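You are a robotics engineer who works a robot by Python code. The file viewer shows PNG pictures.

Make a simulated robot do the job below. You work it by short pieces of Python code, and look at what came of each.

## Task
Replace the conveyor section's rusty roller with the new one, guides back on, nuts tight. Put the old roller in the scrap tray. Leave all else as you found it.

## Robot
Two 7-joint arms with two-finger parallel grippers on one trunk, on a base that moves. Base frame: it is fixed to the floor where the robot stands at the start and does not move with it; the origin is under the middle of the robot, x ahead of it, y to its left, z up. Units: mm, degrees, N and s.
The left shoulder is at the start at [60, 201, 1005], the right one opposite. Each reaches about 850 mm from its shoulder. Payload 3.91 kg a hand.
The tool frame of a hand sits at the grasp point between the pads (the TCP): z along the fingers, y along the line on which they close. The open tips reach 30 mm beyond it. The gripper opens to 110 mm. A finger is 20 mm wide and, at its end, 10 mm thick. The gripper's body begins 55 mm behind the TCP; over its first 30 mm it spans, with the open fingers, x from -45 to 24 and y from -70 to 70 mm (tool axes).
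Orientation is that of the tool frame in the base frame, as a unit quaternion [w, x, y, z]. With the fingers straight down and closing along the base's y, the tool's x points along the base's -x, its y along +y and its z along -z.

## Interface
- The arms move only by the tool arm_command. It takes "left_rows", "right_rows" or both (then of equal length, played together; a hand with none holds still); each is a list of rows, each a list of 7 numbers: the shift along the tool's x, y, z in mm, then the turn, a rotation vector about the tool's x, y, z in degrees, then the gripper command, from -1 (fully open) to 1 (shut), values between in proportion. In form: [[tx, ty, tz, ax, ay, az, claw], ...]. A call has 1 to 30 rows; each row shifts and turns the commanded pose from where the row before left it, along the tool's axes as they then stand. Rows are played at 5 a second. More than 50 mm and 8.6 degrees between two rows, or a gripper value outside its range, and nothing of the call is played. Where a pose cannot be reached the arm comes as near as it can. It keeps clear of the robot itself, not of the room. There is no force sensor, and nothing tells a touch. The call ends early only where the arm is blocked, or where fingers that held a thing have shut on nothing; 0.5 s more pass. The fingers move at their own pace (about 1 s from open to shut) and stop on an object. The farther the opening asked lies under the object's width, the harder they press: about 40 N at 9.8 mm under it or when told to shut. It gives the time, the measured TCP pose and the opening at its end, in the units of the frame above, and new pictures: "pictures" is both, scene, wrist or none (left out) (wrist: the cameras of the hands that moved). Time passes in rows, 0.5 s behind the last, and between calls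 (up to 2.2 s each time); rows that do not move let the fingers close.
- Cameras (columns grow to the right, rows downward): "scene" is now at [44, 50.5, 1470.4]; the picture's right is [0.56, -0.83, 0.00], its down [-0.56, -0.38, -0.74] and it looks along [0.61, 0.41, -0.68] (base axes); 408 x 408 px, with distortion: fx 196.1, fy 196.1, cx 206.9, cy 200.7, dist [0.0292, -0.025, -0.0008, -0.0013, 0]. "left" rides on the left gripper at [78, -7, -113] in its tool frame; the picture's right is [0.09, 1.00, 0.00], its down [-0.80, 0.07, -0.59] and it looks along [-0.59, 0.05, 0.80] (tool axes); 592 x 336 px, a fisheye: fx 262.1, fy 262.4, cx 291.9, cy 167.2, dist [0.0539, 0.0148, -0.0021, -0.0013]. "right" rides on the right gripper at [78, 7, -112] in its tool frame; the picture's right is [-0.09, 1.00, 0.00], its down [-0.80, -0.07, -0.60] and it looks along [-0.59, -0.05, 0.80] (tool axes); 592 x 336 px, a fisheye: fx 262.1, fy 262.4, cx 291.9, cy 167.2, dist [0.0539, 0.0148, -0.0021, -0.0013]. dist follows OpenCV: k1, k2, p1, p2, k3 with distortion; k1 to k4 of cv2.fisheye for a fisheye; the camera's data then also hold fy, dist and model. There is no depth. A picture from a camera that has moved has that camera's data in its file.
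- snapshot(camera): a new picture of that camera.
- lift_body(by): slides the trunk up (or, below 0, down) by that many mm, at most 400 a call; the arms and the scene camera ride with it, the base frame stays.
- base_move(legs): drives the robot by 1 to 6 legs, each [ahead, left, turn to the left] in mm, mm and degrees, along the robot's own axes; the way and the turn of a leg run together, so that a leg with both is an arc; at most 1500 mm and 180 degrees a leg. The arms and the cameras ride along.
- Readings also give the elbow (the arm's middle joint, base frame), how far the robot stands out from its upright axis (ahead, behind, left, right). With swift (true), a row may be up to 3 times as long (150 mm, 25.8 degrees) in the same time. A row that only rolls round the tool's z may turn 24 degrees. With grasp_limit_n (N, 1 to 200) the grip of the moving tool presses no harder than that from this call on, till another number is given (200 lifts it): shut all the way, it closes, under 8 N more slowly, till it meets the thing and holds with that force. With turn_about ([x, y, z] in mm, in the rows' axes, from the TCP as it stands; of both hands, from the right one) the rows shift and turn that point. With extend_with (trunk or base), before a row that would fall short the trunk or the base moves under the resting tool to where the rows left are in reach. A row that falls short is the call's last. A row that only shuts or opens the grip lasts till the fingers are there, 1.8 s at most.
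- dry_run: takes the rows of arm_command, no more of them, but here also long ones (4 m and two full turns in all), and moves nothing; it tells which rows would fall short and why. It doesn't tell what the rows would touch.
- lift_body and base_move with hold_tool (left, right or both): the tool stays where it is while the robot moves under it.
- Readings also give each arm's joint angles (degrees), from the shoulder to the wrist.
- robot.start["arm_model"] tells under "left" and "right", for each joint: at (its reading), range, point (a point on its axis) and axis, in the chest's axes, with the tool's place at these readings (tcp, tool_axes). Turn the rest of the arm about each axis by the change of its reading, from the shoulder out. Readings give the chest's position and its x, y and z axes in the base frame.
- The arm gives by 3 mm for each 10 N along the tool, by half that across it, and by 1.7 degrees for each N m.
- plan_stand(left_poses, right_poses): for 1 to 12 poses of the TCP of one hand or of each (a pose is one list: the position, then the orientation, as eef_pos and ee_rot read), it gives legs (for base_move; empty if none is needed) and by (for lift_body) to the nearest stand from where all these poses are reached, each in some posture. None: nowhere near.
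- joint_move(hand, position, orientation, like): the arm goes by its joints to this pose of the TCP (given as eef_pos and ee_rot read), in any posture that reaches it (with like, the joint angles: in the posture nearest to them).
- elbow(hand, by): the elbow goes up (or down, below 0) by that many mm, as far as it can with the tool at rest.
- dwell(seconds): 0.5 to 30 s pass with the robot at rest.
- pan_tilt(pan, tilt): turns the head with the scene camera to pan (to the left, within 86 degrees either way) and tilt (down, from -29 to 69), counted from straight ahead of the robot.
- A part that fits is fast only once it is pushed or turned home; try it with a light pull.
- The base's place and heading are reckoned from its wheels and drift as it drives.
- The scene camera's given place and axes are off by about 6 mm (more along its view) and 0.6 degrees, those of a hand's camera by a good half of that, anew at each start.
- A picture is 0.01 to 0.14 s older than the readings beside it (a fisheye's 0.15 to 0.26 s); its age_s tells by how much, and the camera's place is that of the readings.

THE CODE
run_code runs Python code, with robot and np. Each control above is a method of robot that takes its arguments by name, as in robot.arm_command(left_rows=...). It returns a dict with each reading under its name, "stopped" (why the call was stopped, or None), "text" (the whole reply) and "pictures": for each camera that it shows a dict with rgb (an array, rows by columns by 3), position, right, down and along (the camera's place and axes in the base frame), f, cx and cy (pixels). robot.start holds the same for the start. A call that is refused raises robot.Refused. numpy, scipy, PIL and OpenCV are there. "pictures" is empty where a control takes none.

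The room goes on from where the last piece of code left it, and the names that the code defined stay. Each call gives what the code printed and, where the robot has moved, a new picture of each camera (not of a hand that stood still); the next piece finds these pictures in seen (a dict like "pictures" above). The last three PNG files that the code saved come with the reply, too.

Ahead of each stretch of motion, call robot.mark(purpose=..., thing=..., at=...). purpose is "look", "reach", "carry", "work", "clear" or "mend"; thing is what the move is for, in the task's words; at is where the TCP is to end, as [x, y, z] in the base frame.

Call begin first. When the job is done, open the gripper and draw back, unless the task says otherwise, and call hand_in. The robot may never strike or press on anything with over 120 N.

Request:
begin()

```text
The code runs in /workdir/runs/start0.
t: 0.0
left_eef_pos: [181.9, 566.9, 1043.4]
left_ee_rot: [0.0, 0.001, 1.0, -0.001]
left_width: 109.8
left_joint angles: [57.1, -4.3, -7.1, 91.1, -9.4, 75.2, -63.4]
left_elbow: [45.6, 297.0, 1328.3]
right_eef_pos: [302.1, 56.8, 1076.7]
right_ee_rot: [0.0, 0.0, 1.0, -0.002]
right_width: 110.1
right_joint angles: [-49.7, 23.6, 5.9, 92.8, -13.7, 80.8, 59.7]
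right_elbow: [148.7, -211.7, 1331.2]
trunk travel left (down, up): [-449.0, 141.0]
robot x, y, heading: [-0.1, -1.5, 0.2]
stands out: [355.0, 287.0, 638.0, 298.0]
chest position: [1.1, 1.0, 1004.8]
chest axes: [[1.0, 0.0, -0.0008], [0.0, 1.0, -0.0012], [0.0008, 0.0012, 1.0]]
head pan, tilt: [33.8, 42.4]
at 0 s; pictures: scene, right, left
```

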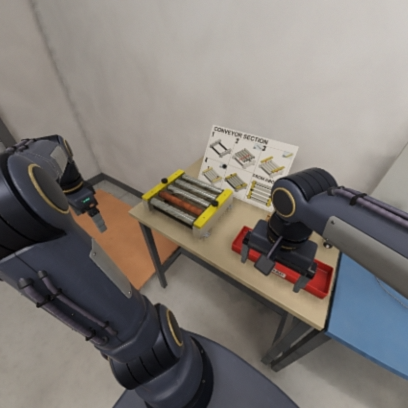

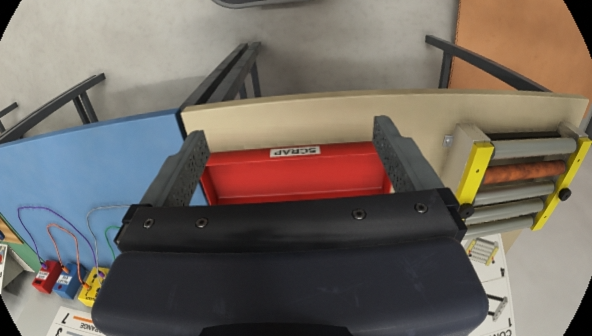

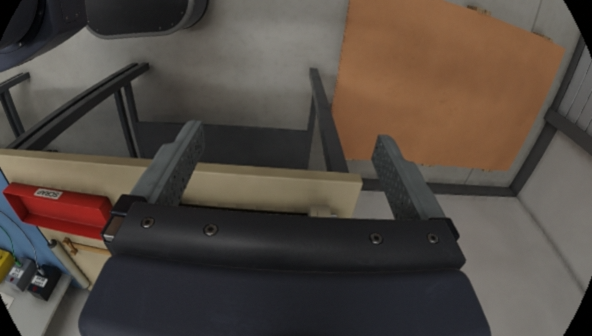

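```python
import numpy as np, cv2
from PIL import Image
print(robot.start.keys())
for k,v in robot.start.items():
    if k not in('pictures',): print(k, v)
P=robot.start['pictures']
for k,p in P.items():
    print(k,{a:b for a,b in p.items() if a!='rgb'})
def up(p,name,box=None,s=4):
    im=p['rgb'] if isinstance(p,dict) else p
    im=np.array(im,dtype=np.uint8)
    if box: im=im[box[1]:box[3],box[0]:box[2]]
    im=cv2.resize(im,None,fx=s,fy=s,interpolation=cv2.INTER_CUBIC)
    Image.fromarray(im).save(name)
up(P['scene'],'a.png',(120,110,350,320),5)
up(P['right'],'b.png',(400,80,592,336),5)
up(P['left'],'c.png',(0,120,200,336),5)
```

```text
dict_keys(['stopped', 'text', 't', 'left_eef_pos', 'left_ee_rot', 'left_width', 'left_joint angles', 'left_elbow', 'right_eef_pos', 'right_ee_rot', 'right_width', 'right_joint angles', 'right_elbow', 'trunk travel left (down, up)', 'robot x, y, heading', 'stands out', 'chest position', 'chest axes', 'head pan, tilt', 'pictures', 'arm_model'])
stopped None
text t: 0.0
left_eef_pos: [181.9, 566.9, 1043.4]
left_ee_rot: [0.0, 0.001, 1.0, -0.001]
left_width: 109.8
left_joint angles: [57.1, -4.3, -7.1, 91.1, -9.4, 75.2, -63.4]
left_elbow: [45.6, 297.0, 1328.3]
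right_eef_pos: [302.1, 56.8, 1076.7]
right_ee_rot: [0.0, 0.0, 1.0, -0.002]
right_width: 110.1
right_joint angles: [-49.7, 23.6, 5.9, 92.8, -13.7, 80.8, 59.7]
right_elbow: [148.7, -211.7, 1331.2]
trunk travel left (down, up): [-449.0, 141.0]
robot x, y, heading: [-0.1, -1.5, 0.2]
stands out: [355.0, 287.0, 638.0, 298.0]
chest position: [1.1, 1.0, 1004.8]
chest axes: [[1.0, 0.0, -0.0008], [0.0, 1.0, -0.0012], [0.0008, 0.0012, 1.0]]
head pan, tilt: [33.8, 42.4]
t 0.0
left_eef_pos [181.9, 566.9, 1043.4]
left_ee_rot [0.0, 0.001, 1.0, -0.001]
left_width 109.8
left_joint angles [57.1, -4.3, -7.1, 91.1, -9.4, 75.2, -63.4]
left_elbow [45.6, 297.0, 1328.3]
right_eef_pos [302.1, 56.8, 1076.7]
right_ee_rot [0.0, 0.0, 1.0, -0.002]
right_width 110.1
right_joint angles [-49.7, 23.6, 5.9, 92.8, -13.7, 80.8, 59.7]
right_elbow [148.7, -211.7, 1331.2]
trunk travel left (down, up) [-449.0, 141.0]
robot x, y, heading [-0.1, -1.5, 0.2]
stands out [355.0, 287.0, 638.0, 298.0]
chest position [1.1, 1.0, 1004.8]
chest axes [[1.0, 0.0, -0.0008], [0.0, 1.0, -0.0012], [0.0008, 0.0012, 1.0]]
head pan, tilt [33.8, 42.4]
arm_model {'left': {'at': [57.15, -4.33, -7.13, 91.07, -9.39, 75.19, -63.39], 'range': [[-129.0, 129.0], [-84.0, 118.0], [-147.0, 147.0], [2.0, 152.0], [-164.0, 164.0], [-115.0, 115.0], [-172.0, 172.0]], 'point': [[59.3, 145.2, -150.7], [59.2, 200.2, 0.5], [54.9, 228.8, 97.7], [45.1, 295.3, 324.6], [88.4, 381.6, 299.2], [180.3, 565.1, 245.2], [180.4, 565.1, 175.2]], 'axis': [[-0.0008, 0.3418, 0.9398], [-0.8399, 0.5098, -0.1861], [0.0417, -0.2813, -0.9587], [-0.9006, 0.405, -0.158], [-0.4334, -0.8646, 0.2542], [-0.894, 0.4481, -0.0003], [-0.0009, -0.0011, 1.0]], 'slides': [False, False, False, False, False, False, False], 'tcp': [180.5, 565.3, 40.2], 'tool_axes': [[-1.0, 0.0001, -0.0009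], [0.0001, 1.0, 0.0011], [0.0009, 0.0011, -1.0]]}, 'right': {'at': [-49.7, 23.6, 5.94, 92.76, -13.74, 80.84, 59.75], 'range': [[-129.0, 129.0], [-84.0, 118.0], [-147.0, 147.0], [2.0, 152.0], [-164.0, 164.0], [-115.0, 115.0], [-172.0, 172.0]], 'point': [[59.3, -147.2, -151.1], [59.2, -202.6, 0.0], [85.3, -205.5, 98.0], [146.4, -212.2, 326.4], [196.1, -127.0, 310.7], [301.7, 53.9, 277.2], [301.7, 54.0, 207.2]], 'axis': [[0.0008, 0.344, -0.939], [-0.7629, 0.6073, 0.2218], [0.2581, -0.0285, 0.9657], [-0.8202, 0.5218, 0.2346], [0.4975, 0.853, -0.1577], [-0.8638, 0.5038, 0.0001], [0.0007, 0.0013, -1.0]], 'slides': [False, False, False, False, False, False, False], 'tcp': [301.8, 54.2, 72.2], 'tool_axes': [[-1.0, 0.0, -0.0007], [0.0, 1.0, 0.0013], [0.0007, 0.0013, -1.0]]}}
scene {'position': array([  44. ,   50.5, 1470.4]), 'right': array([ 5.567e-01, -8.307e-01,  5.000e-04]), 'down': array([-0.5611, -0.3765, -0.7372]), 'along': array([ 0.6126,  0.4101, -0.6757]), 'f': 196.1, 'cx': 206.9, 'cy': 200.7, 'fy': 196.1, 'dist': array([ 0.0292, -0.025 , -0.0008, -0.0013,  0.    ]), 'model': 'radial', 'age_s': 0.036}
right {'position': array([ 224.1,   64.6, 1188.3]), 'right': array([ 0.0886,  0.996 , -0.0022]), 'down': array([ 0.8014, -0.0699,  0.5941]), 'along': array([ 0.5916, -0.0544, -0.8044]), 'f': 262.1, 'cx': 291.9, 'cy': 167.2, 'fy': 262.4, 'dist': array([ 0.0539,  0.0148, -0.0021, -0.0013]), 'model': 'fisheye', 'age_s': 0.216}
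left {'position': array([ 102.8,  561.5, 1154.9]), 'right': array([-0.0891,  0.996 , -0.0014]), 'down': array([0.8018, 0.0725, 0.5933]), 'along': array([ 0.5911,  0.0517, -0.805 ]), 'f': 262.1, 'cx': 291.9, 'cy': 167.2, 'fy': 262.4, 'dist': array([ 0.0539,  0.0148, -0.0021, -0.0013]), 'model': 'fisheye', 'age_s': 0.196}
at 0 s; pictures: a.png, b.png, c.png
```

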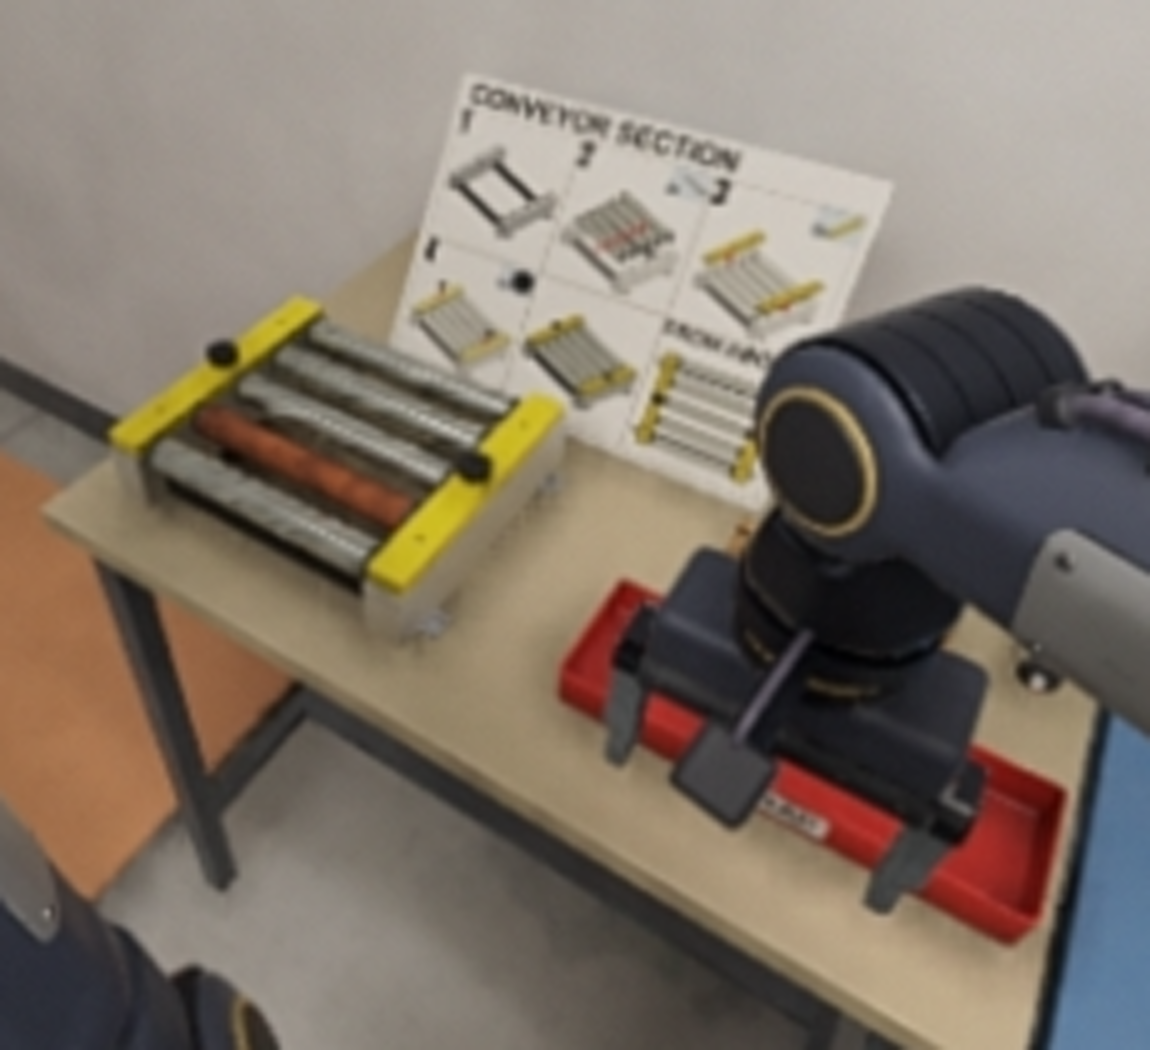

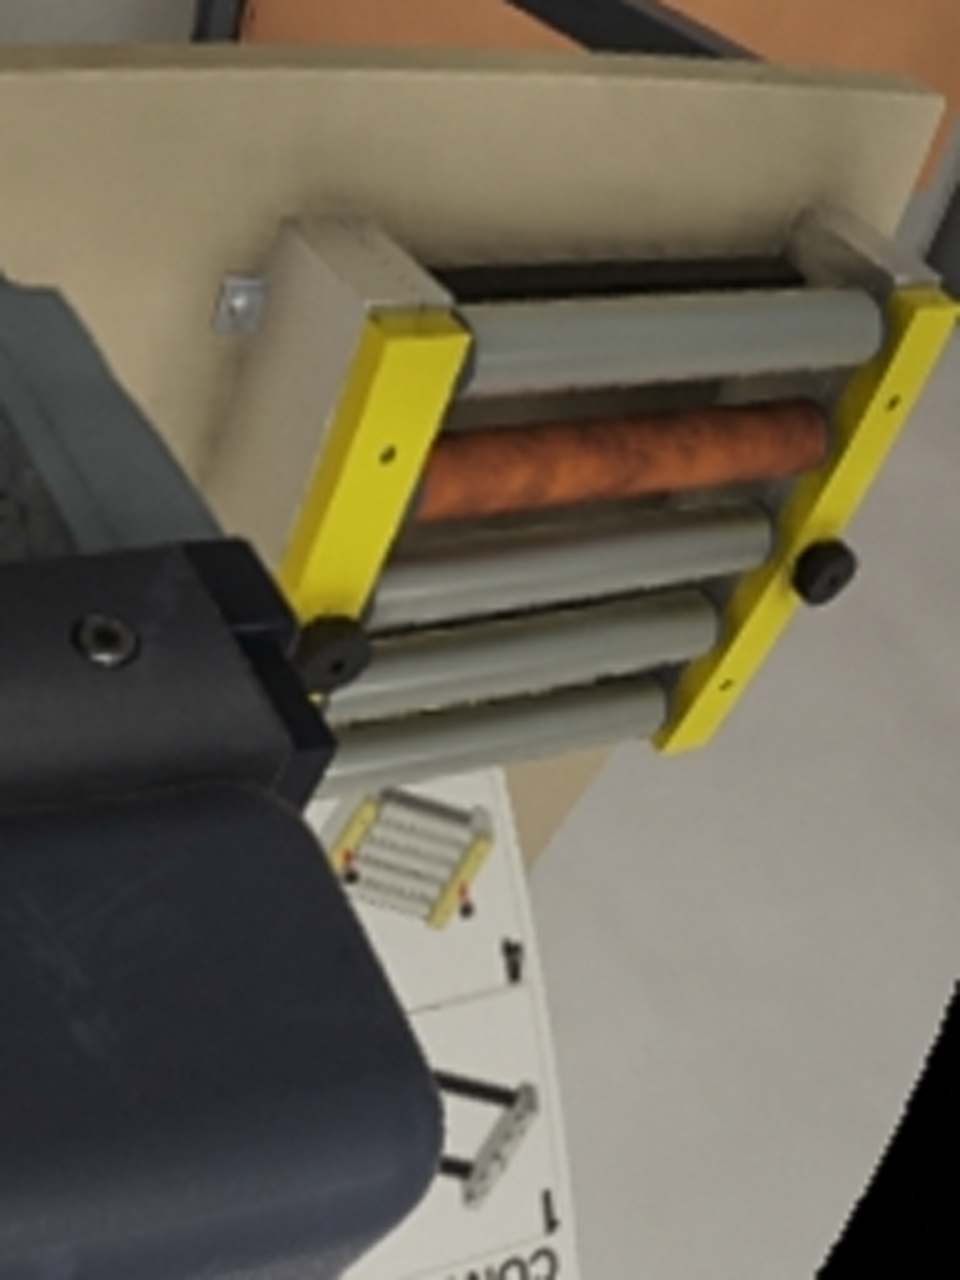

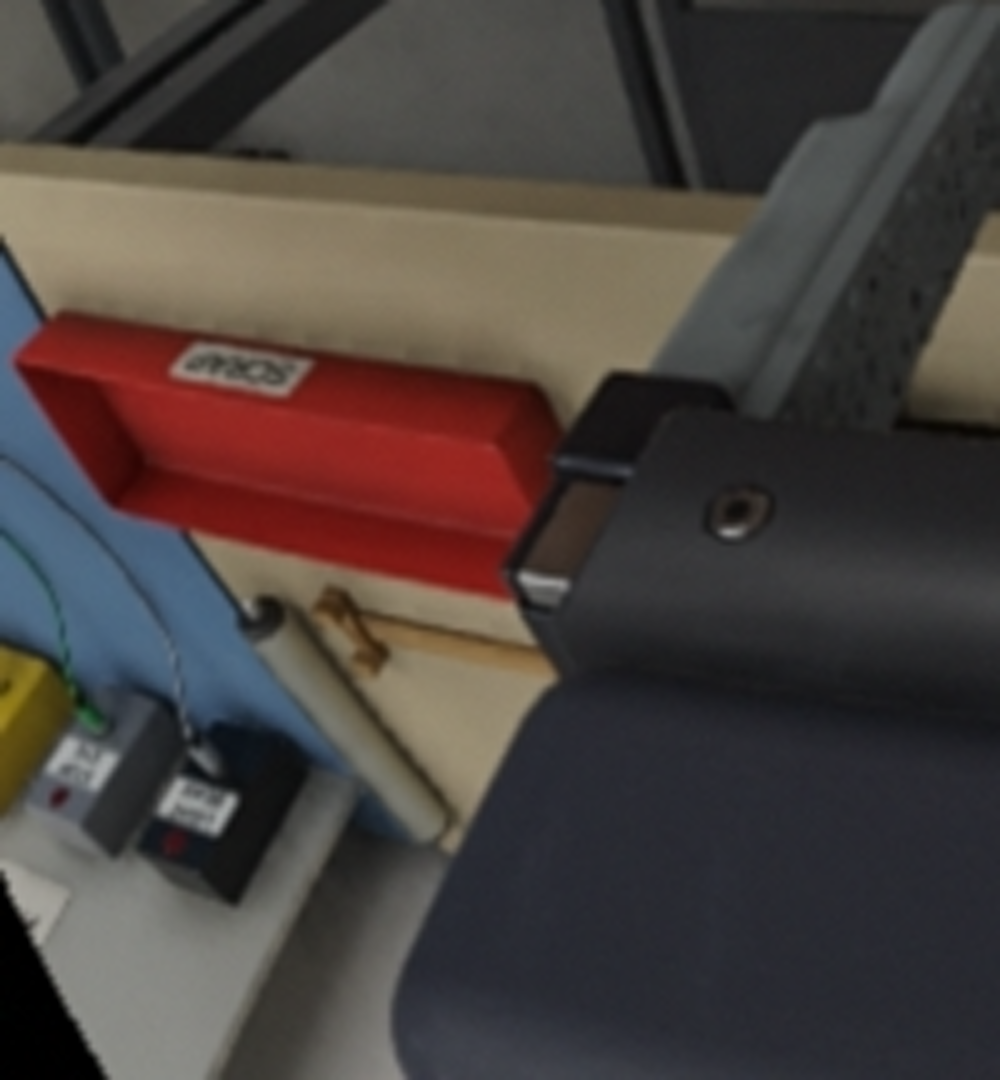

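```python
from scipy.spatial.transform import Rotation as R
def Kof(p): return np.array([[p['f'],0,p['cx']],[0,p.get('fy',p['f']),p['cy']],[0,0,1.]])
def Rof(p):
    M=np.array([p['right'],p['down'],p['along']],float).T
    u,s,vt=np.linalg.svd(M); return u@vt
def ray(p,uv):
    pt=np.array(uv,float).reshape(1,1,2)
    if p['model']=='fisheye':
        x=(uv[0]-p['cx'])/p['f']; y=(uv[1]-p['cy'])/p['fy']; rd=np.hypot(x,y); k=p['dist']; th=rd
        for _ in range(20):
            th-= (th*(1+k[0]*th**2+k[1]*th**4+k[2]*th**6+k[3]*th**8)-rd)/(1+3*k[0]*th**2+5*k[1]*th**4+7*k[2]*th**6+9*k[3]*th**8)
        d=np.array([np.sin(th)*x/max(rd,1e-9),np.sin(th)*y/max(rd,1e-9),np.cos(th)])
    else:
        n=cv2.undistortPoints(pt,Kof(p),np.array(p['dist'],float)).ravel(); d=np.array([n[0],n[1],1.])
    d=Rof(p)@d; return np.array(p['position'],float), d/np.linalg.norm(d)
def proj(p,X):
    X=np.atleast_2d(np.array(X,float)); c=(X-np.array(p['position']))@Rof(p)
    if p['model']=='fisheye':
        r=np.hypot(c[:,0],c[:,1]); th=np.arctan2(r,c[:,2]); k=p['dist']
        td=th*(1+k[0]*th**2+k[1]*th**4+k[2]*th**6+k[3]*th**8)
        uv=np.c_[p['f']*td*c[:,0]/np.maximum(r,1e-9)+p['cx'],p['fy']*td*c[:,1]/np.maximum(r,1e-9)+p['cy']]
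    else:
        uv=cv2.projectPoints(c.reshape(-1,1,3),np.zeros(3),np.zeros(3),Kof(p),np.array(p['dist'],float))[0].reshape(-1,2)
    return uv if len(uv)>1 else uv[0]
def tri(*obs):
    A=np.zeros((3,3));b=np.zeros(3);rs=[]
    for p,uv in obs:
        o,d=ray(p,uv);M=np.eye(3)-np.outer(d,d);A+=M;b+=M@o;rs.append((o,M))
    X=np.linalg.solve(A,b); return X.round(1),[round(float(np.linalg.norm(M@(X-o))),1) for o,M in rs]
def onz(p,uv,z):
    o,d=ray(p,uv); return (o+d*(z-o[2])/d[2]).round(1)
def f_(box,s): return lambda x,y:((x+.5)/s-.5+box[0],(y+.5)/s-.5+box[1])
S0,R0,L0=P['scene'],P['right'],P['left']
a=f_((120,110),5);b=f_((400,80),5);c=f_((0,120),5)
print('nutL',tri((S0,a(222,350)),(R0,b(830,575))))
print('nutR',tri((S0,a(473,462)),(R0,b(338,660))))
print('holeR front',tri((S0,a(419,539)),(R0,b(388,454))))
print('holeL front',tri((S0,a(159,410)),(R0,b(893,402))))
print('holeL back',tri((S0,a(279,322)),(R0,b(726,685))))
print('table corner',tri((S0,a(44,512)),(R0,b(943,98)),(L0,(361,181))))
print('tray FR top',tri((S0,a(1035,920)),(L0,c(18,360))))
print('tray BR top',tri((S0,a(1063,790)),(L0,c(113,505))))
print('tray FL top',tri((S0,a(560,665)),(L0,c(495,445))))
print('roller end',tri((S0,a(1037,682)),(L0,c(250,610))))
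```

```text
nutL (array([580.8, 667.4, 887.2]), [1.6, 1.6])
nutR (array([590. , 377.7, 879.5]), [0.6, 0.6])
holeR front (array([496.2, 371. , 867.8]), [0.5, 0.5])
holeL front (array([494.4, 670.2, 869.3]), [0.5, 0.5])
holeL back (array([672.1, 673. , 867.6]), [0.2, 0.2])
table corner (array([374.5, 707.3, 809.7]), [3.7, 2.5, 1.5])
tray FR top (array([ 461.1, -114. ,  851.2]), [1.4, 1.4])
tray BR top (array([ 562.9, -113.5,  852.3]), [0.6, 0.6])
tray FL top (array([455.8, 215.3, 858.3]), [1.5, 1.5])
roller end (array([664.5, -87. , 833.9]), [0.5, 0.5])
at 0 s; pictures: none, as the robot has not moved
```

```python
print('leg foot',onz(S0,(164,287),0), onz(R0,(428,38),0), onz(L0,(314,69),0))
print('wall corner',onz(S0,(103,180),0), onz(L0,(513,187),0), onz(L0,(575,62),0))
print('base',onz(L0,(207,10),100),onz(L0,(190,32),200),onz(L0,(92,32),200))
for z in (790,800,810):
    print(z,'table FR',onz(S0,(324,331),z),onz(R0,(182,112),z),'front edge',onz(L0,(200,172),z),onz(S0,a(500,775),z),onz(R0,(300,98),z))
print('roller far',[onz(L0,c(450,845),z) for z in (820,834)])
print('rack',[onz(L0,c(*q),815) for q in ((335,600),(372,662),(540,665))], onz(S0,a(742,530),820))
def ortho(p,z,xr,yr,s=2):
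    xs=np.arange(xr[1],xr[0],-1/s);ys=np.arange(yr[1],yr[0],-1/s)
    X,Y=np.meshgrid(xs,ys,indexing='ij')
    uv=proj(p,np.c_[X.ravel(),Y.ravel(),np.full(X.size,z)]).astype(np.float32).reshape(X.shape+(2,))
    return cv2.remap(np.array(p['rgb'],np.uint8),uv[...,0],uv[...,1],cv2.INTER_CUBIC)
def grid(im,xr,yr,s,step=50):
    im=im.copy()
    for x in np.arange(np.ceil(xr[0]/step)*step,xr[1],step):
        r=int(round((xr[1]-x)*s)); cv2.line(im,(0,r),(12,r),(0,255,255),1); cv2.putText(im,'%d'%x,(14,r+4),0,.4,(0,255,255),1)
        for y in np.arange(np.ceil(yr[0]/step)*step,yr[1],step):
            cv2.circle(im,(int(round((yr[1]-y)*s)),r),1,(0,255,255),-1)
    for y in np.arange(np.ceil(yr[0]/step)*step,yr[1],step):
        q=int(round((yr[1]-y)*s)); cv2.line(im,(q,0),(q,12),(0,255,255),1); cv2.putText(im,'%d'%y,(q-12,24),0,.4,(0,255,255),1)
    return im
def sv(im,n): Image.fromarray(im).save(n)
def og(p,z,xr,yr,s,n,step=50): sv(grid(ortho(p,z,xr,yr,s),xr,yr,s,step),n)
og(S0,810,(300,1100),(-300,800),1,'a.png')
og(L0,830,(300,1200),(-400,400),1,'b.png')
up(S0,'c.png',(190,115,305,220),10)
```

```text
leg foot [406.1 677.4   0. ] [416.  674.7  -0. ] [404.  685.2   0. ]
wall corner [ 973.9 2225.3    0. ] [ 984.1 2266.     0. ] [  32.  2232.5    0. ]
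base [166.1 240.9 100. ] [238.1 205.7 200. ] [ 213.6 -224.5  200. ]
790 table FR [ 378.9 -144.6  790. ] [ 382.5 -141.1  790. ] front edge [396.5 419.5 790. ] [390.5 224.3 790. ] [380.6  62.9 790. ]
800 table FR [ 374.  -141.8  800. ] [ 378.5 -135.9  800. ] front edge [388.5 423.4 800. ] [385.4 221.8 800. ] [376.6  62.9 800. ]
810 table FR [ 369.1 -138.9  810. ] [ 374.5 -130.8  810. ] front edge [380.4 427.3 810. ] [380.3 219.2 810. ] [372.7  63.  810. ]
roller far [array([ 965.8, -106.7,  820. ]), array([929.7, -78.8, 834. ])]
rack [array([663.3, -29.5, 815. ]), array([724. , -36.8, 815. ]), array([684.7, 109.7, 815. ])] [704.8 159.9 820. ]
at 0 s; pictures: a.png, b.png, c.png
```

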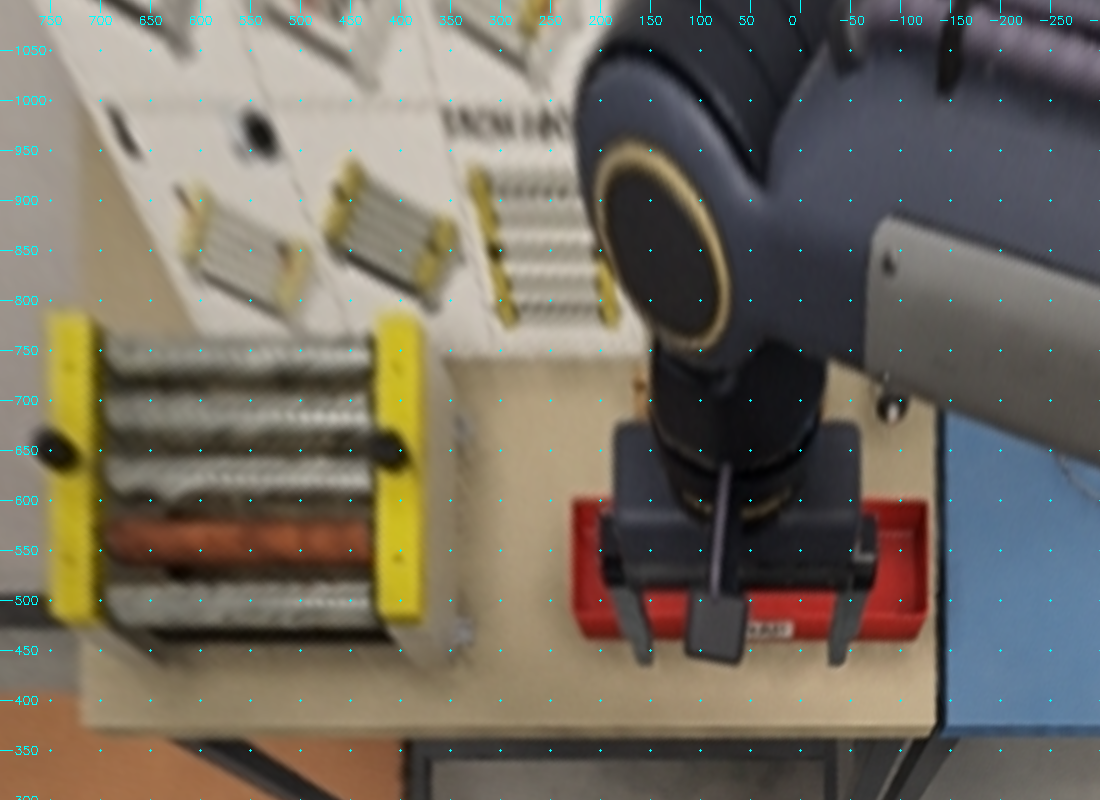

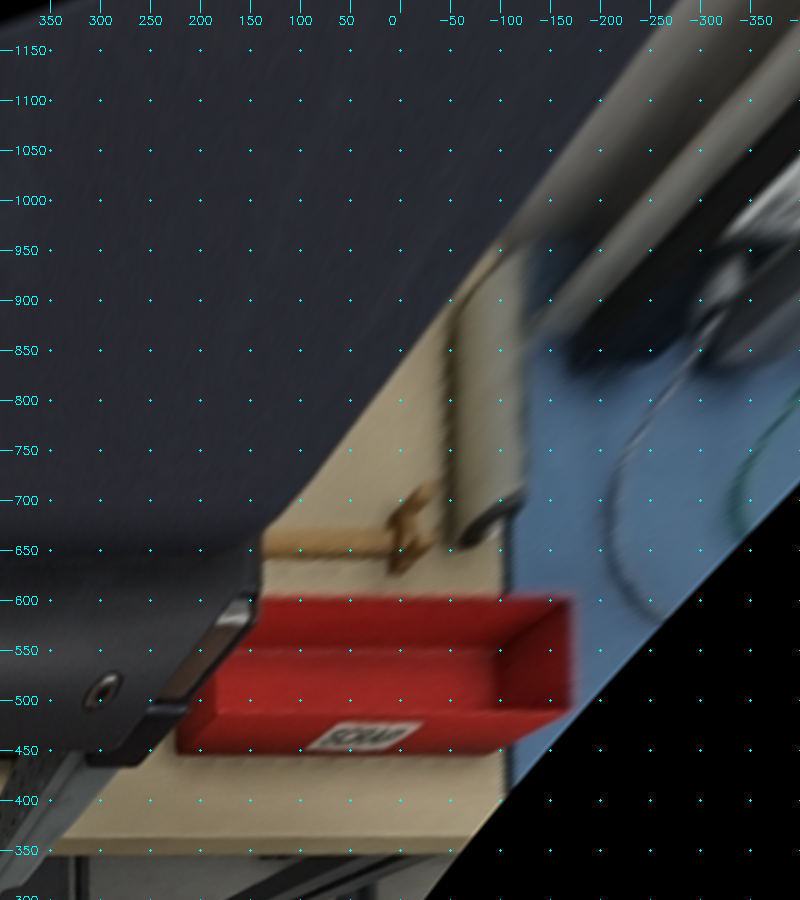

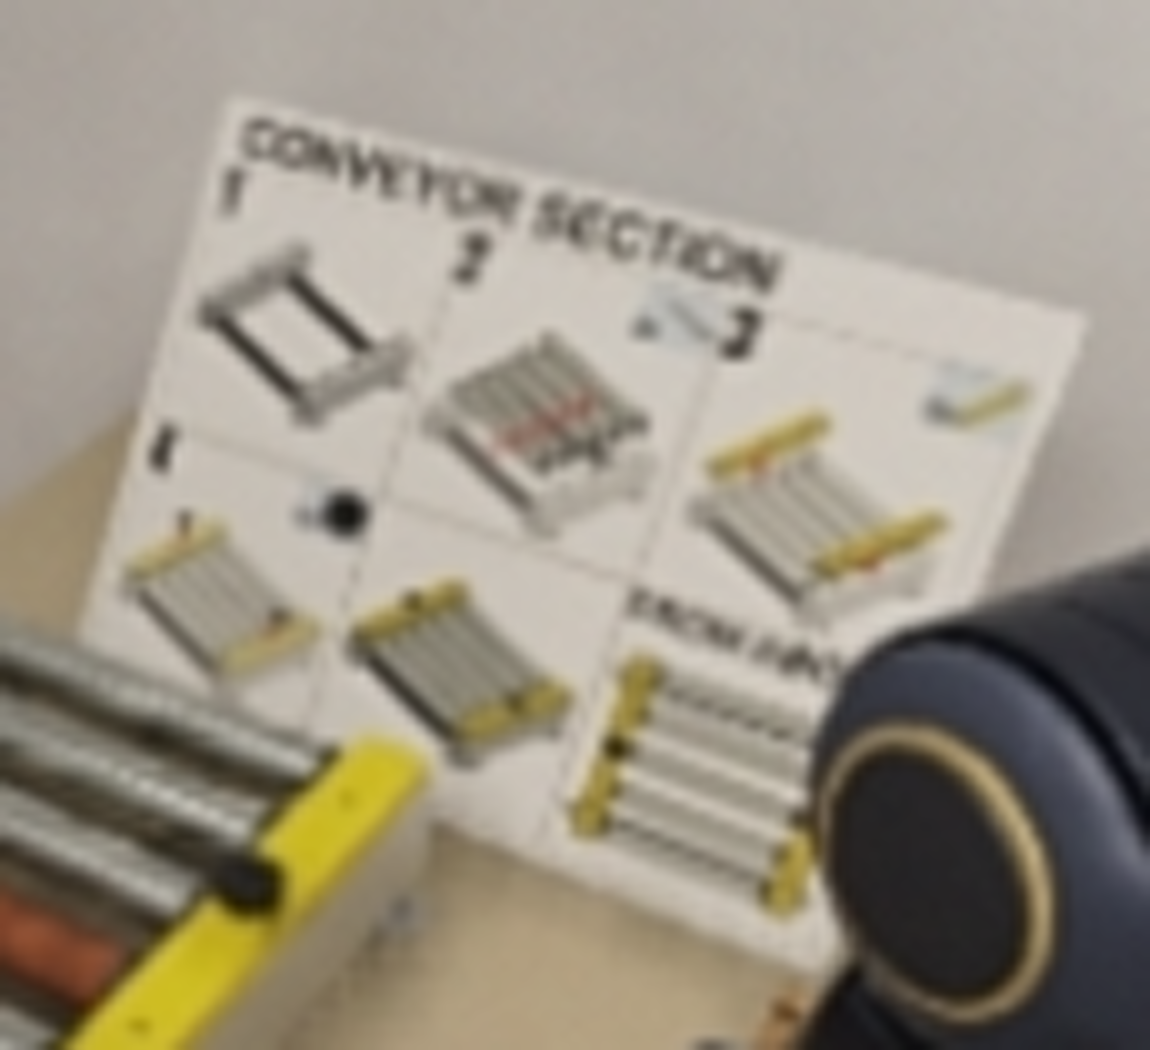

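```python
from scipy.optimize import least_squares
R0m=np.diag([-1.,1,-1])
def Rt(yaw=0,lean=0):
    return R.from_euler('z',yaw,degrees=True).as_matrix()@R.from_euler('y',-lean,degrees=True).as_matrix()@R0m
def q_of(M):
    x,y,z,w=R.from_matrix(M).as_quat(); return [float(w),float(x),float(y),float(z)]
def M_of(q): return R.from_quat([q[1],q[2],q[3],q[0]]).as_matrix()
def ps(p,yaw,off=(0,0,0)): return list(map(float,np.array(p)-np.array(off)))+q_of(Rt(yaw))
for off in [(0,0,0),(150,280,0),(130,260,0),(120,240,0),(160,300,0)]:
    r=robot.plan_stand(left_poses=[ps((583,672,895),0,off),ps((410,650,830),0,off),ps((583,790,980),0,off)],
        right_poses=[ps((585,372,895),0,off),ps((530,521,860),90,off),ps((530,521,980),90,off),ps((510,50,850),90,off),ps((805,-85,840),0,off),ps((805,-85,930),0,off)])
    print(off,r['text'])
print(onz(L0,(220,125),150),onz(S0,(230,283),150),tri((L0,(308,130)),(S0,a(305,700))))
up(L0,'a.png',(0,0,380,200),3)
```

```text
(0, 0, 0) legs: [[225.0, 300.0, 0.0]]
by: 100.0
(150, 280, 0) legs: [[75.0, 0.0, 0.0]]
by: 100.0
(130, 260, 0) legs: [[75.0, 0.0, 0.0], [0.0, 0.0, 15.0]]
by: 100.0
(120, 240, 0) legs: [[75.0, 0.0, 0.0], [0.0, 0.0, 15.0]]
by: 100.0
(160, 300, 0) legs: [[75.0, 0.0, 0.0]]
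by: 100.0
[641.  292.7 150. ] [638.9 258.4 150. ] (array([616.1, 673.2, 209.8]), [11.5, 11.5])
at 0 s; pictures: scene, a.png
```

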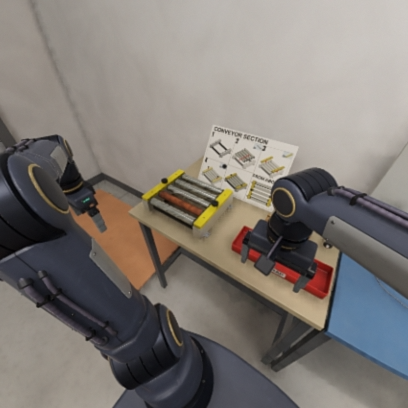

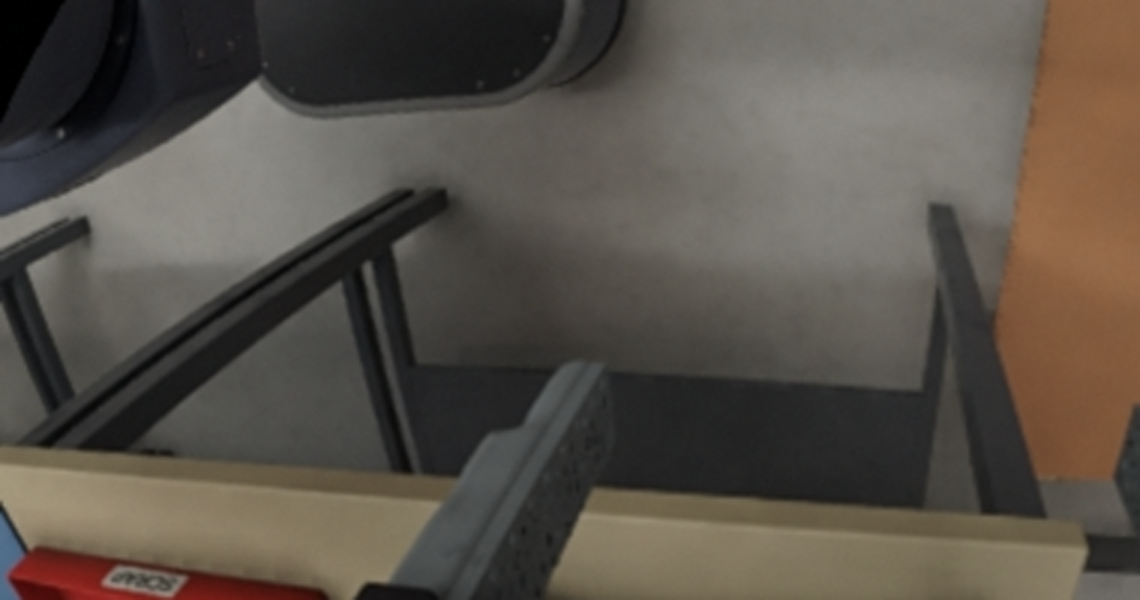

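```python
for uv in [(87,25),(60,41),(30,58),(0,72)]:
    o,d=ray(L0,uv); print(uv,[(o+d*(y-o[1])/d[1]).round(0) for y in (150,80,0,-150)])
AM=robot.start['arm_model']
def fk(hand,q):
    m=AM[hand]; Rr=np.eye(3); t=np.zeros(3); pts=[]
    for i in range(7):
        p=np.array(m['point'][i]); ax=np.array(m['axis'][i]); ax=ax/np.linalg.norm(ax)
        pts.append(Rr@p+t)
        Ri=R.from_rotvec(ax*np.radians(q[i]-m['at'][i])).as_matrix()
        t=Rr@(p-Ri@p)+t; Rr=Rr@Ri
    return Rr@np.array(m['tcp'])+t, Rr@np.array(m['tool_axes']).T, np.array(pts)
def ik(hand,p,M,chest,q0=None):
    m=AM[hand]; q0=np.array(m['at'] if q0 is None else q0,float); lo,hi=np.array(m['range']).T
    def res(q):
        pp,MM,_=fk(hand,q)
        return np.r_[pp+chest-p, 300*R.from_matrix(MM@M.T).as_rotvec(), 0.01*(q-q0)]
    s=least_squares(res,np.clip(q0,lo+1,hi-1),bounds=(lo,hi)); return s.x.round(0), round(float(np.linalg.norm(s.fun[:6])),1)
for ch in [(170,290,1005),(170,290,1065),(200,290,1065),(200,290,1105)]:
    print(ch)
    for h,p,y in [('left',(583,672,895),0),('left',(410,650,830),0),('left',(583,790,980),0),('right',(585,372,895),0),('right',(530,521,860),90),('right',(530,521,960),90),('right',(510,50,850),90),('right',(805,-85,840),0),('right',(805,-85,930),0),('right',(410,300,835),0)]:
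        print('  ',h,p,y,*ik(h,np.array(p),Rt(y),np.array(ch)))
```

```text
(87, 25) [array([144., 150., 667.]), array([151.,  80., 585.]), array([159.,   0., 490.]), array([ 174., -150.,  312.])]
(60, 41) [array([158., 150., 751.]), array([167.,  80., 683.]), array([178.,   0., 604.]), array([ 198., -150.,  457.])]
(30, 58) [array([167., 150., 828.]), array([177.,  80., 772.]), array([190.,   0., 708.]), array([ 213., -150.,  589.])]
(0, 72) [array([167., 150., 890.]), array([178.,  80., 845.]), array([191.,   0., 794.]), array([ 214., -150.,  697.])]
(170, 290, 1005)
   left (583, 672, 895) 0 [ 21.  20.  -1. 102. -23.  53.  -8.] 0.0
   left (410, 650, 830) 0 [ 35.   8.  -3. 136. -35.  28.  -8.] 0.0
   left (583, 790, 980) 0 [ 32.  19.  -0.  80. -18.  71. -28.] 0.0
   right (585, 372, 895) 0 [-39.  49.   2.  89. -20.  57.  53.] 0.0
   right (530, 521, 860) 90 [-44.  68.  20.  70. -34.  65. -15.] 0.0
   right (530, 521, 960) 90 [-46.  61.  21.  64. -29.  77. -19.] 0.0
   right (510, 50, 850) 90 [  7.  19.   4. 128. -36.  38. -64.] 0.0
   right (805, -85, 840) 0 [ 15.  60.   0.  44. -21.  72.  -9.] 0.0
   right (805, -85, 930) 0 [ 11.  55.  -0.  38. -20.  84. -10.] 0.0
   right (410, 300, 835) 0 [-52.  39.  -3. 129. -23.  30.  71.] 0.0
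(170, 290, 1065)
   left (583, 672, 895) 0 [ 18.  27.  -8. 104. -22.  42.  -9.] 0.0
   left (410, 650, 830) 0 [ 12.  25. -34. 136.  -7.   9. -35.] 0.0
   left (583, 790, 980) 0 [ 32.  23.  -3.  85. -17.  61. -28.] 0.0
   right (585, 372, 895) 0 [-38.  55.   0.  91. -22.  49.  54.] 0.0
   right (530, 521, 860) 90 [-43.  74.  19.  72. -36.  58. -14.] 0.0
   right (530, 521, 960) 90 [-45.  65.  21.  69. -32.  70. -17.] 0.0
   right (510, 50, 850) 90 [ 13.  30.   6. 128. -53.  30. -49.] 0.0
   right (805, -85, 840) 0 [ 17.  65.   1.  45. -22.  66.  -8.] 0.0
   right (805, -85, 930) 0 [ 13.  58.   0.  43. -20.  76.  -9.] 0.0
   right (410, 300, 835) 0 [-55.  51. -10. 129. -20.  16.  69.] 0.0
(200, 290, 1065)
   left (583, 672, 895) 0 [ 20.  24.  -7. 110. -24.  40.  -9.] 0.0
   left (410, 650, 830) 0 [ 15.  23. -35. 140.  -4.   6. -42.] 0.0
   left (583, 790, 980) 0 [ 35.  19.  -2.  91. -18.  59. -29.] 0.0
   right (585, 372, 895) 0 [-40.  53.   0.  96. -22.  46.  58.] 0.0
   right (530, 521, 860) 90 [-44.  73.  19.  76. -37.  56.  -9.] 0.0
   right (530, 521, 960) 90 [-46.  63.  22.  74. -32.  68. -12.] 0.0
   right (510, 50, 850) 90 [ 12.  28.   3. 134. -57.  26. -46.] 0.0
   right (805, -85, 840) 0 [ 17.  59.   0.  56. -22.  60.  -7.] 0.0
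   right (805, -85, 930) 0 [ 14.  51.  -1.  55. -20.  70.  -8.] 0.0
   right (410, 300, 835) 0 [-61.  51. -10. 133. -17.  13.  71.] 0.0
(200, 290, 1105)
   left (583, 672, 895) 0 [ 17.  30. -14. 110. -20.  32. -13.] 0.0
   left (410, 650, 830) 0 [ 27.  32. -25. 139.   6.  -3. -53.] 0.0
   left (583, 790, 980) 0 [ 35.  23.  -4.  93. -17.  53. -30.] 0.0
   right (585, 372, 895) 0 [-40.  58.  -1.  97. -23.  41.  59.] 0.0
   right (530, 521, 860) 90 [-44.  77.  18.  76. -39.  52.  -8.] 0.0
   right (530, 521, 960) 90 [-45.  67.  21.  75. -34.  63. -11.] 0.0
   right (510, 50, 850) 90 [  9.  36.  -3. 133. -71.  19. -32.] 0.0
   right (805, -85, 840) 0 [ 19.  63.   0.  55. -23.  57.  -6.] 0.0
   right (805, -85, 930) 0 [ 15.  54.  -0.  56. -21.  65.  -7.] 0.0
   right (410, 300, 835) 0 [-62.  60. -12. 131. -12.   5.  67.] 0.0
at 0 s; pictures: none, as the robot has not moved
```

```python
robot.mark(purpose='reach',thing='conveyor section',at=[462,337,1077])
st=robot.base_move(legs=[[160,280,0]])
print(st['text']); S1=st['pictures']['scene']
robot.mark(purpose='look',thing='conveyor section and new roller',at=[462,337,1077])
st=robot.pan_tilt(pan=5,tilt=55)
print(st['text']); S2=st['pictures']['scene']
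R2=robot.snapshot(camera='right')['pictures']['right']
L2=robot.snapshot(camera='left')['pictures']['left']
up(S2,'a.png',None,3); up(R2,'b.png',None,2); up(L2,'c.png',None,2)
```

```text
t: 2.5
left_eef_pos: [336.3, 856.6, 1044.0]
left_ee_rot: [0.0, -0.005, 1.0, -0.002]
left_width: 109.8
left_joint angles: [57.2, -4.2, -7.2, 90.9, -9.4, 75.3, -63.4]
left_elbow: [204.4, 583.0, 1329.2]
right_eef_pos: [462.2, 346.9, 1077.0]
right_ee_rot: [-0.001, -0.005, 1.0, -0.002]
right_width: 110.1
right_joint angles: [-49.7, 23.6, 5.9, 92.7, -13.7, 80.9, 59.8]
right_elbow: [308.3, 78.3, 1332.2]
trunk travel left (down, up): [-449.0, 141.0]
robot x, y, heading: [158.5, 285.1, 0.5]
stands out: [355.0, 287.0, 639.0, 297.0]
chest position: [160.8, 287.8, 1004.7]
chest axes: [[1.0, 0.0093, -0.001], [-0.0093, 1.0, -0.0014], [0.0009, 0.0014, 1.0]]
head pan, tilt: [33.8, 42.4]
t: 3.9
left_eef_pos: [336.1, 856.1, 1044.3]
left_ee_rot: [0.0, -0.005, 1.0, -0.001]
left_width: 109.8
left_joint angles: [57.2, -4.2, -7.2, 90.9, -9.4, 75.3, -63.4]
left_elbow: [204.4, 583.0, 1329.2]
right_eef_pos: [461.9, 346.4, 1077.1]
right_ee_rot: [-0.001, -0.005, 1.0, -0.001]
right_width: 110.1
right_joint angles: [-49.7, 23.6, 5.9, 92.7, -13.7, 80.9, 59.8]
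right_elbow: [308.3, 78.3, 1332.2]
trunk travel left (down, up): [-449.0, 141.0]
robot x, y, heading: [158.4, 285.0, 0.5]
stands out: [355.0, 287.0, 638.0, 298.0]
chest position: [160.6, 287.4, 1004.7]
chest axes: [[1.0, 0.0093, -0.0008], [-0.0093, 1.0, -0.0011], [0.0008, 0.0012, 1.0]]
head pan, tilt: [5.1, 55.1]
at 4 s; pictures: scene, right, left, a.png, b.png, c.png
```

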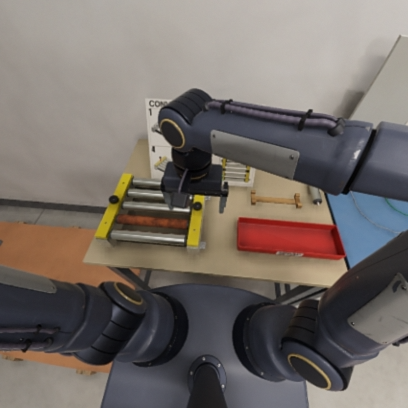

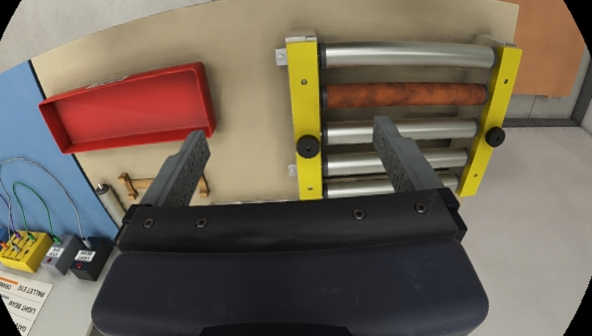

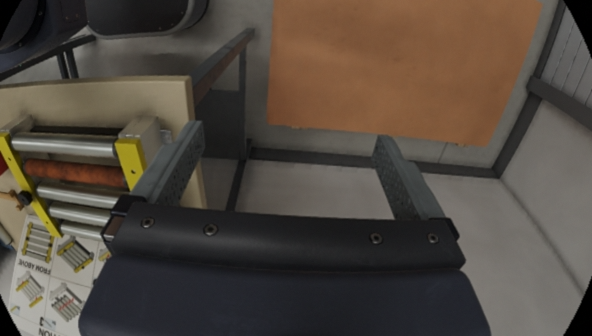

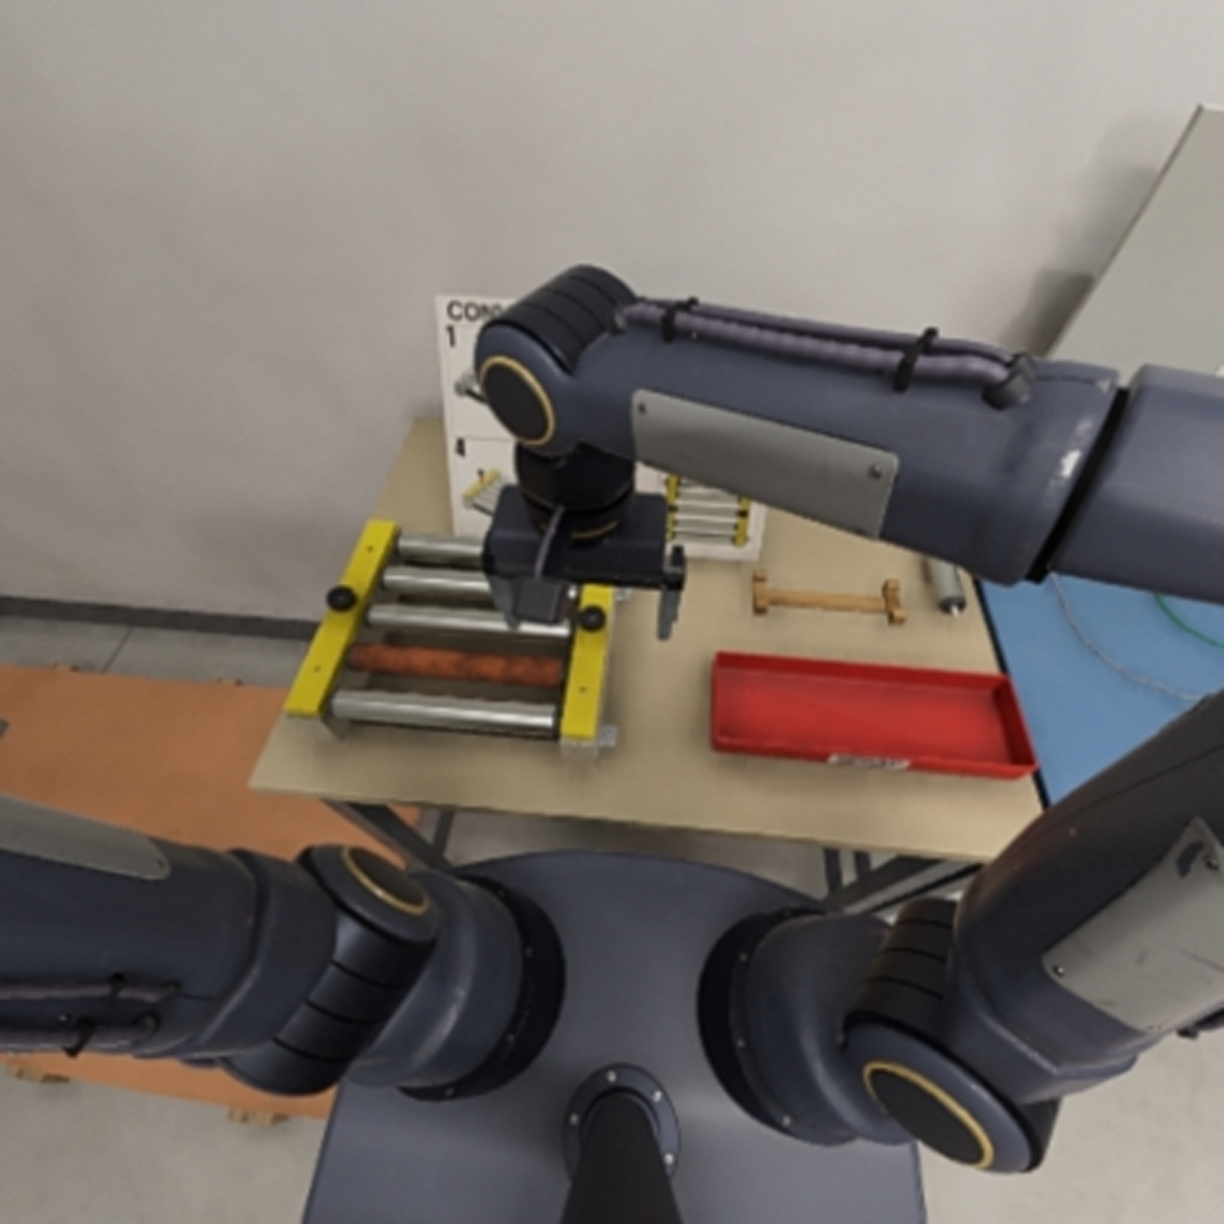

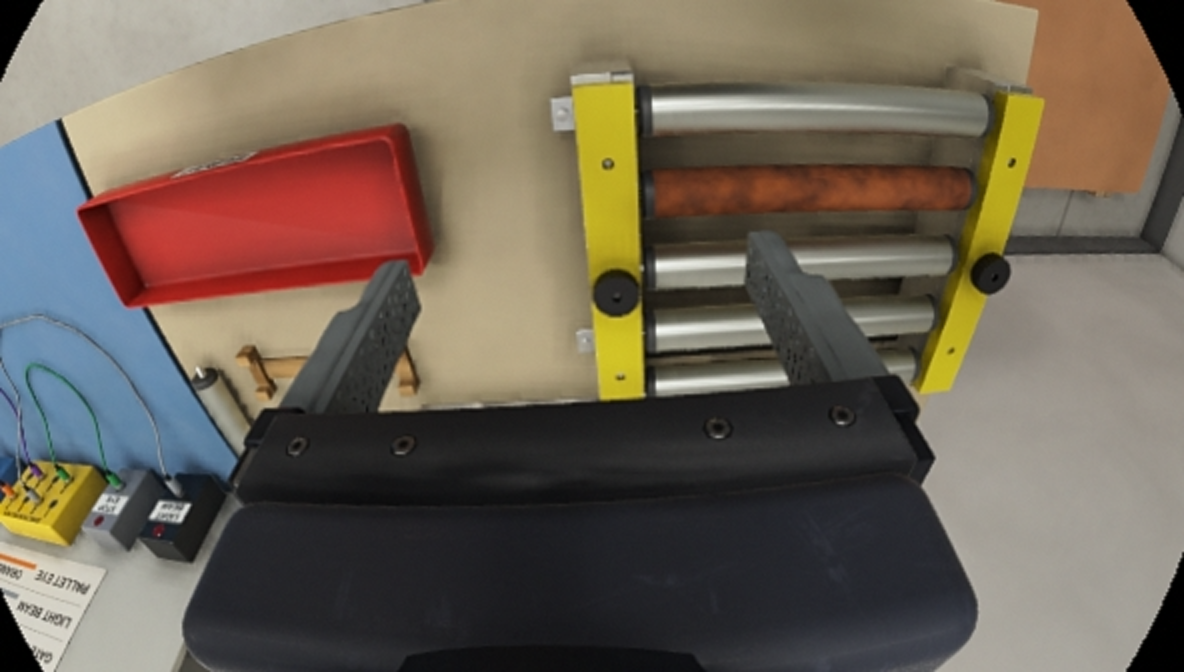

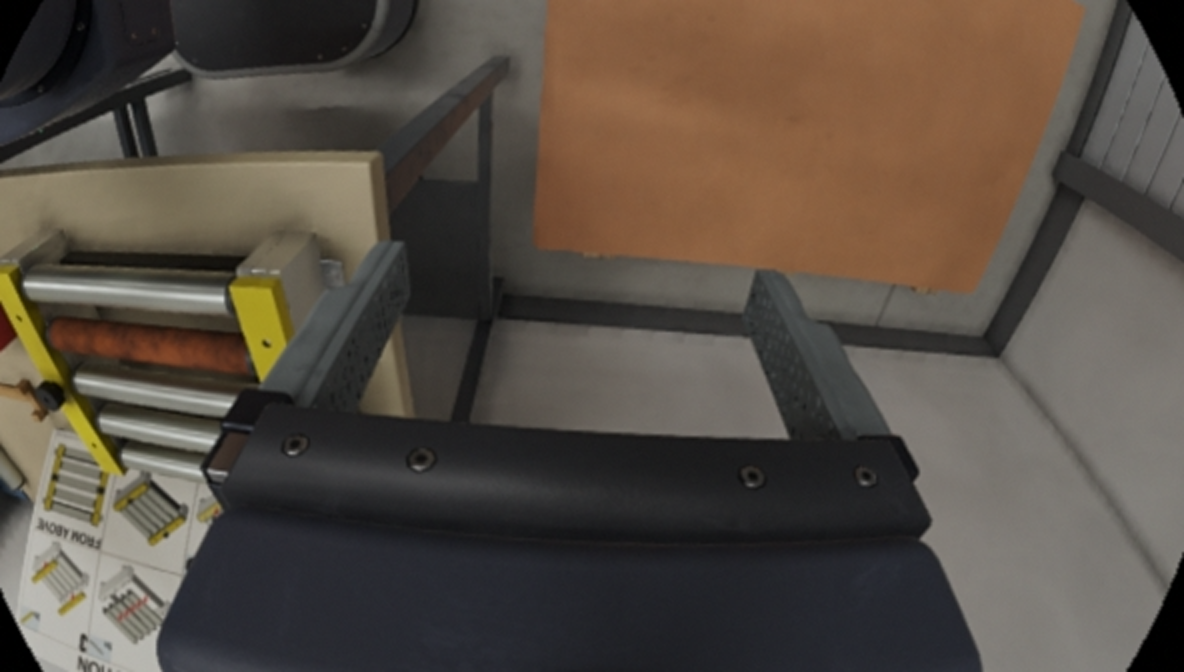

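```python
def shot(cam,n=1):
    ps_=[robot.snapshot(camera=cam)['pictures'][cam] for _ in range(n)]
    p=dict(ps_[-1]); p['rgb']=np.mean([q['rgb'] for q in ps_],0).round().astype(np.uint8); return p
r=robot.snapshot(camera='right'); print(r['text'])
print(np.abs(r['pictures']['right']['rgb'].astype(int)-R2['rgb']).mean())
def zoom(p,name,box,s=8,step=10,marks=()):
    im=np.array(p['rgb'],np.uint8)[box[1]:box[3],box[0]:box[2]]
    im=cv2.resize(im,None,fx=s,fy=s,interpolation=cv2.INTER_CUBIC)
    for u in range(-(-box[0]//step)*step,box[2],step):
        x=int((u-box[0]+.5)*s); cv2.line(im,(x,0),(x,8),(0,255,255),1); cv2.putText(im,str(u),(x-12,20),0,.4,(0,255,255),1)
    for v in range(-(-box[1]//step)*step,box[3],step):
        y=int((v-box[1]+.5)*s); cv2.line(im,(0,y),(8,y),(0,255,255),1); cv2.putText(im,str(v),(10,y+4),0,.4,(0,255,255),1)
    for m in marks:
        m=np.atleast_2d(m); q=((m-np.array(box[:2])+.5)*s-.5).round().astype(np.int32)
        if len(q)==1: cv2.drawMarker(im,tuple(map(int,q[0])),(255,0,255),0,9,1)
        else: cv2.polylines(im,[q],False,(0,255,0),1,cv2.LINE_AA)
    sv(im,name); return f_(box,s)
a=zoom(R2,'a.png',(265,25,365,205),7)
b=zoom(R2,'b.png',(440,0,540,205),6)
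c=zoom(L2,'c.png',(0,65,210,245),6)
```

```text
taken
3.487689698627199
at 4 s; pictures: a.png, b.png, c.png
```

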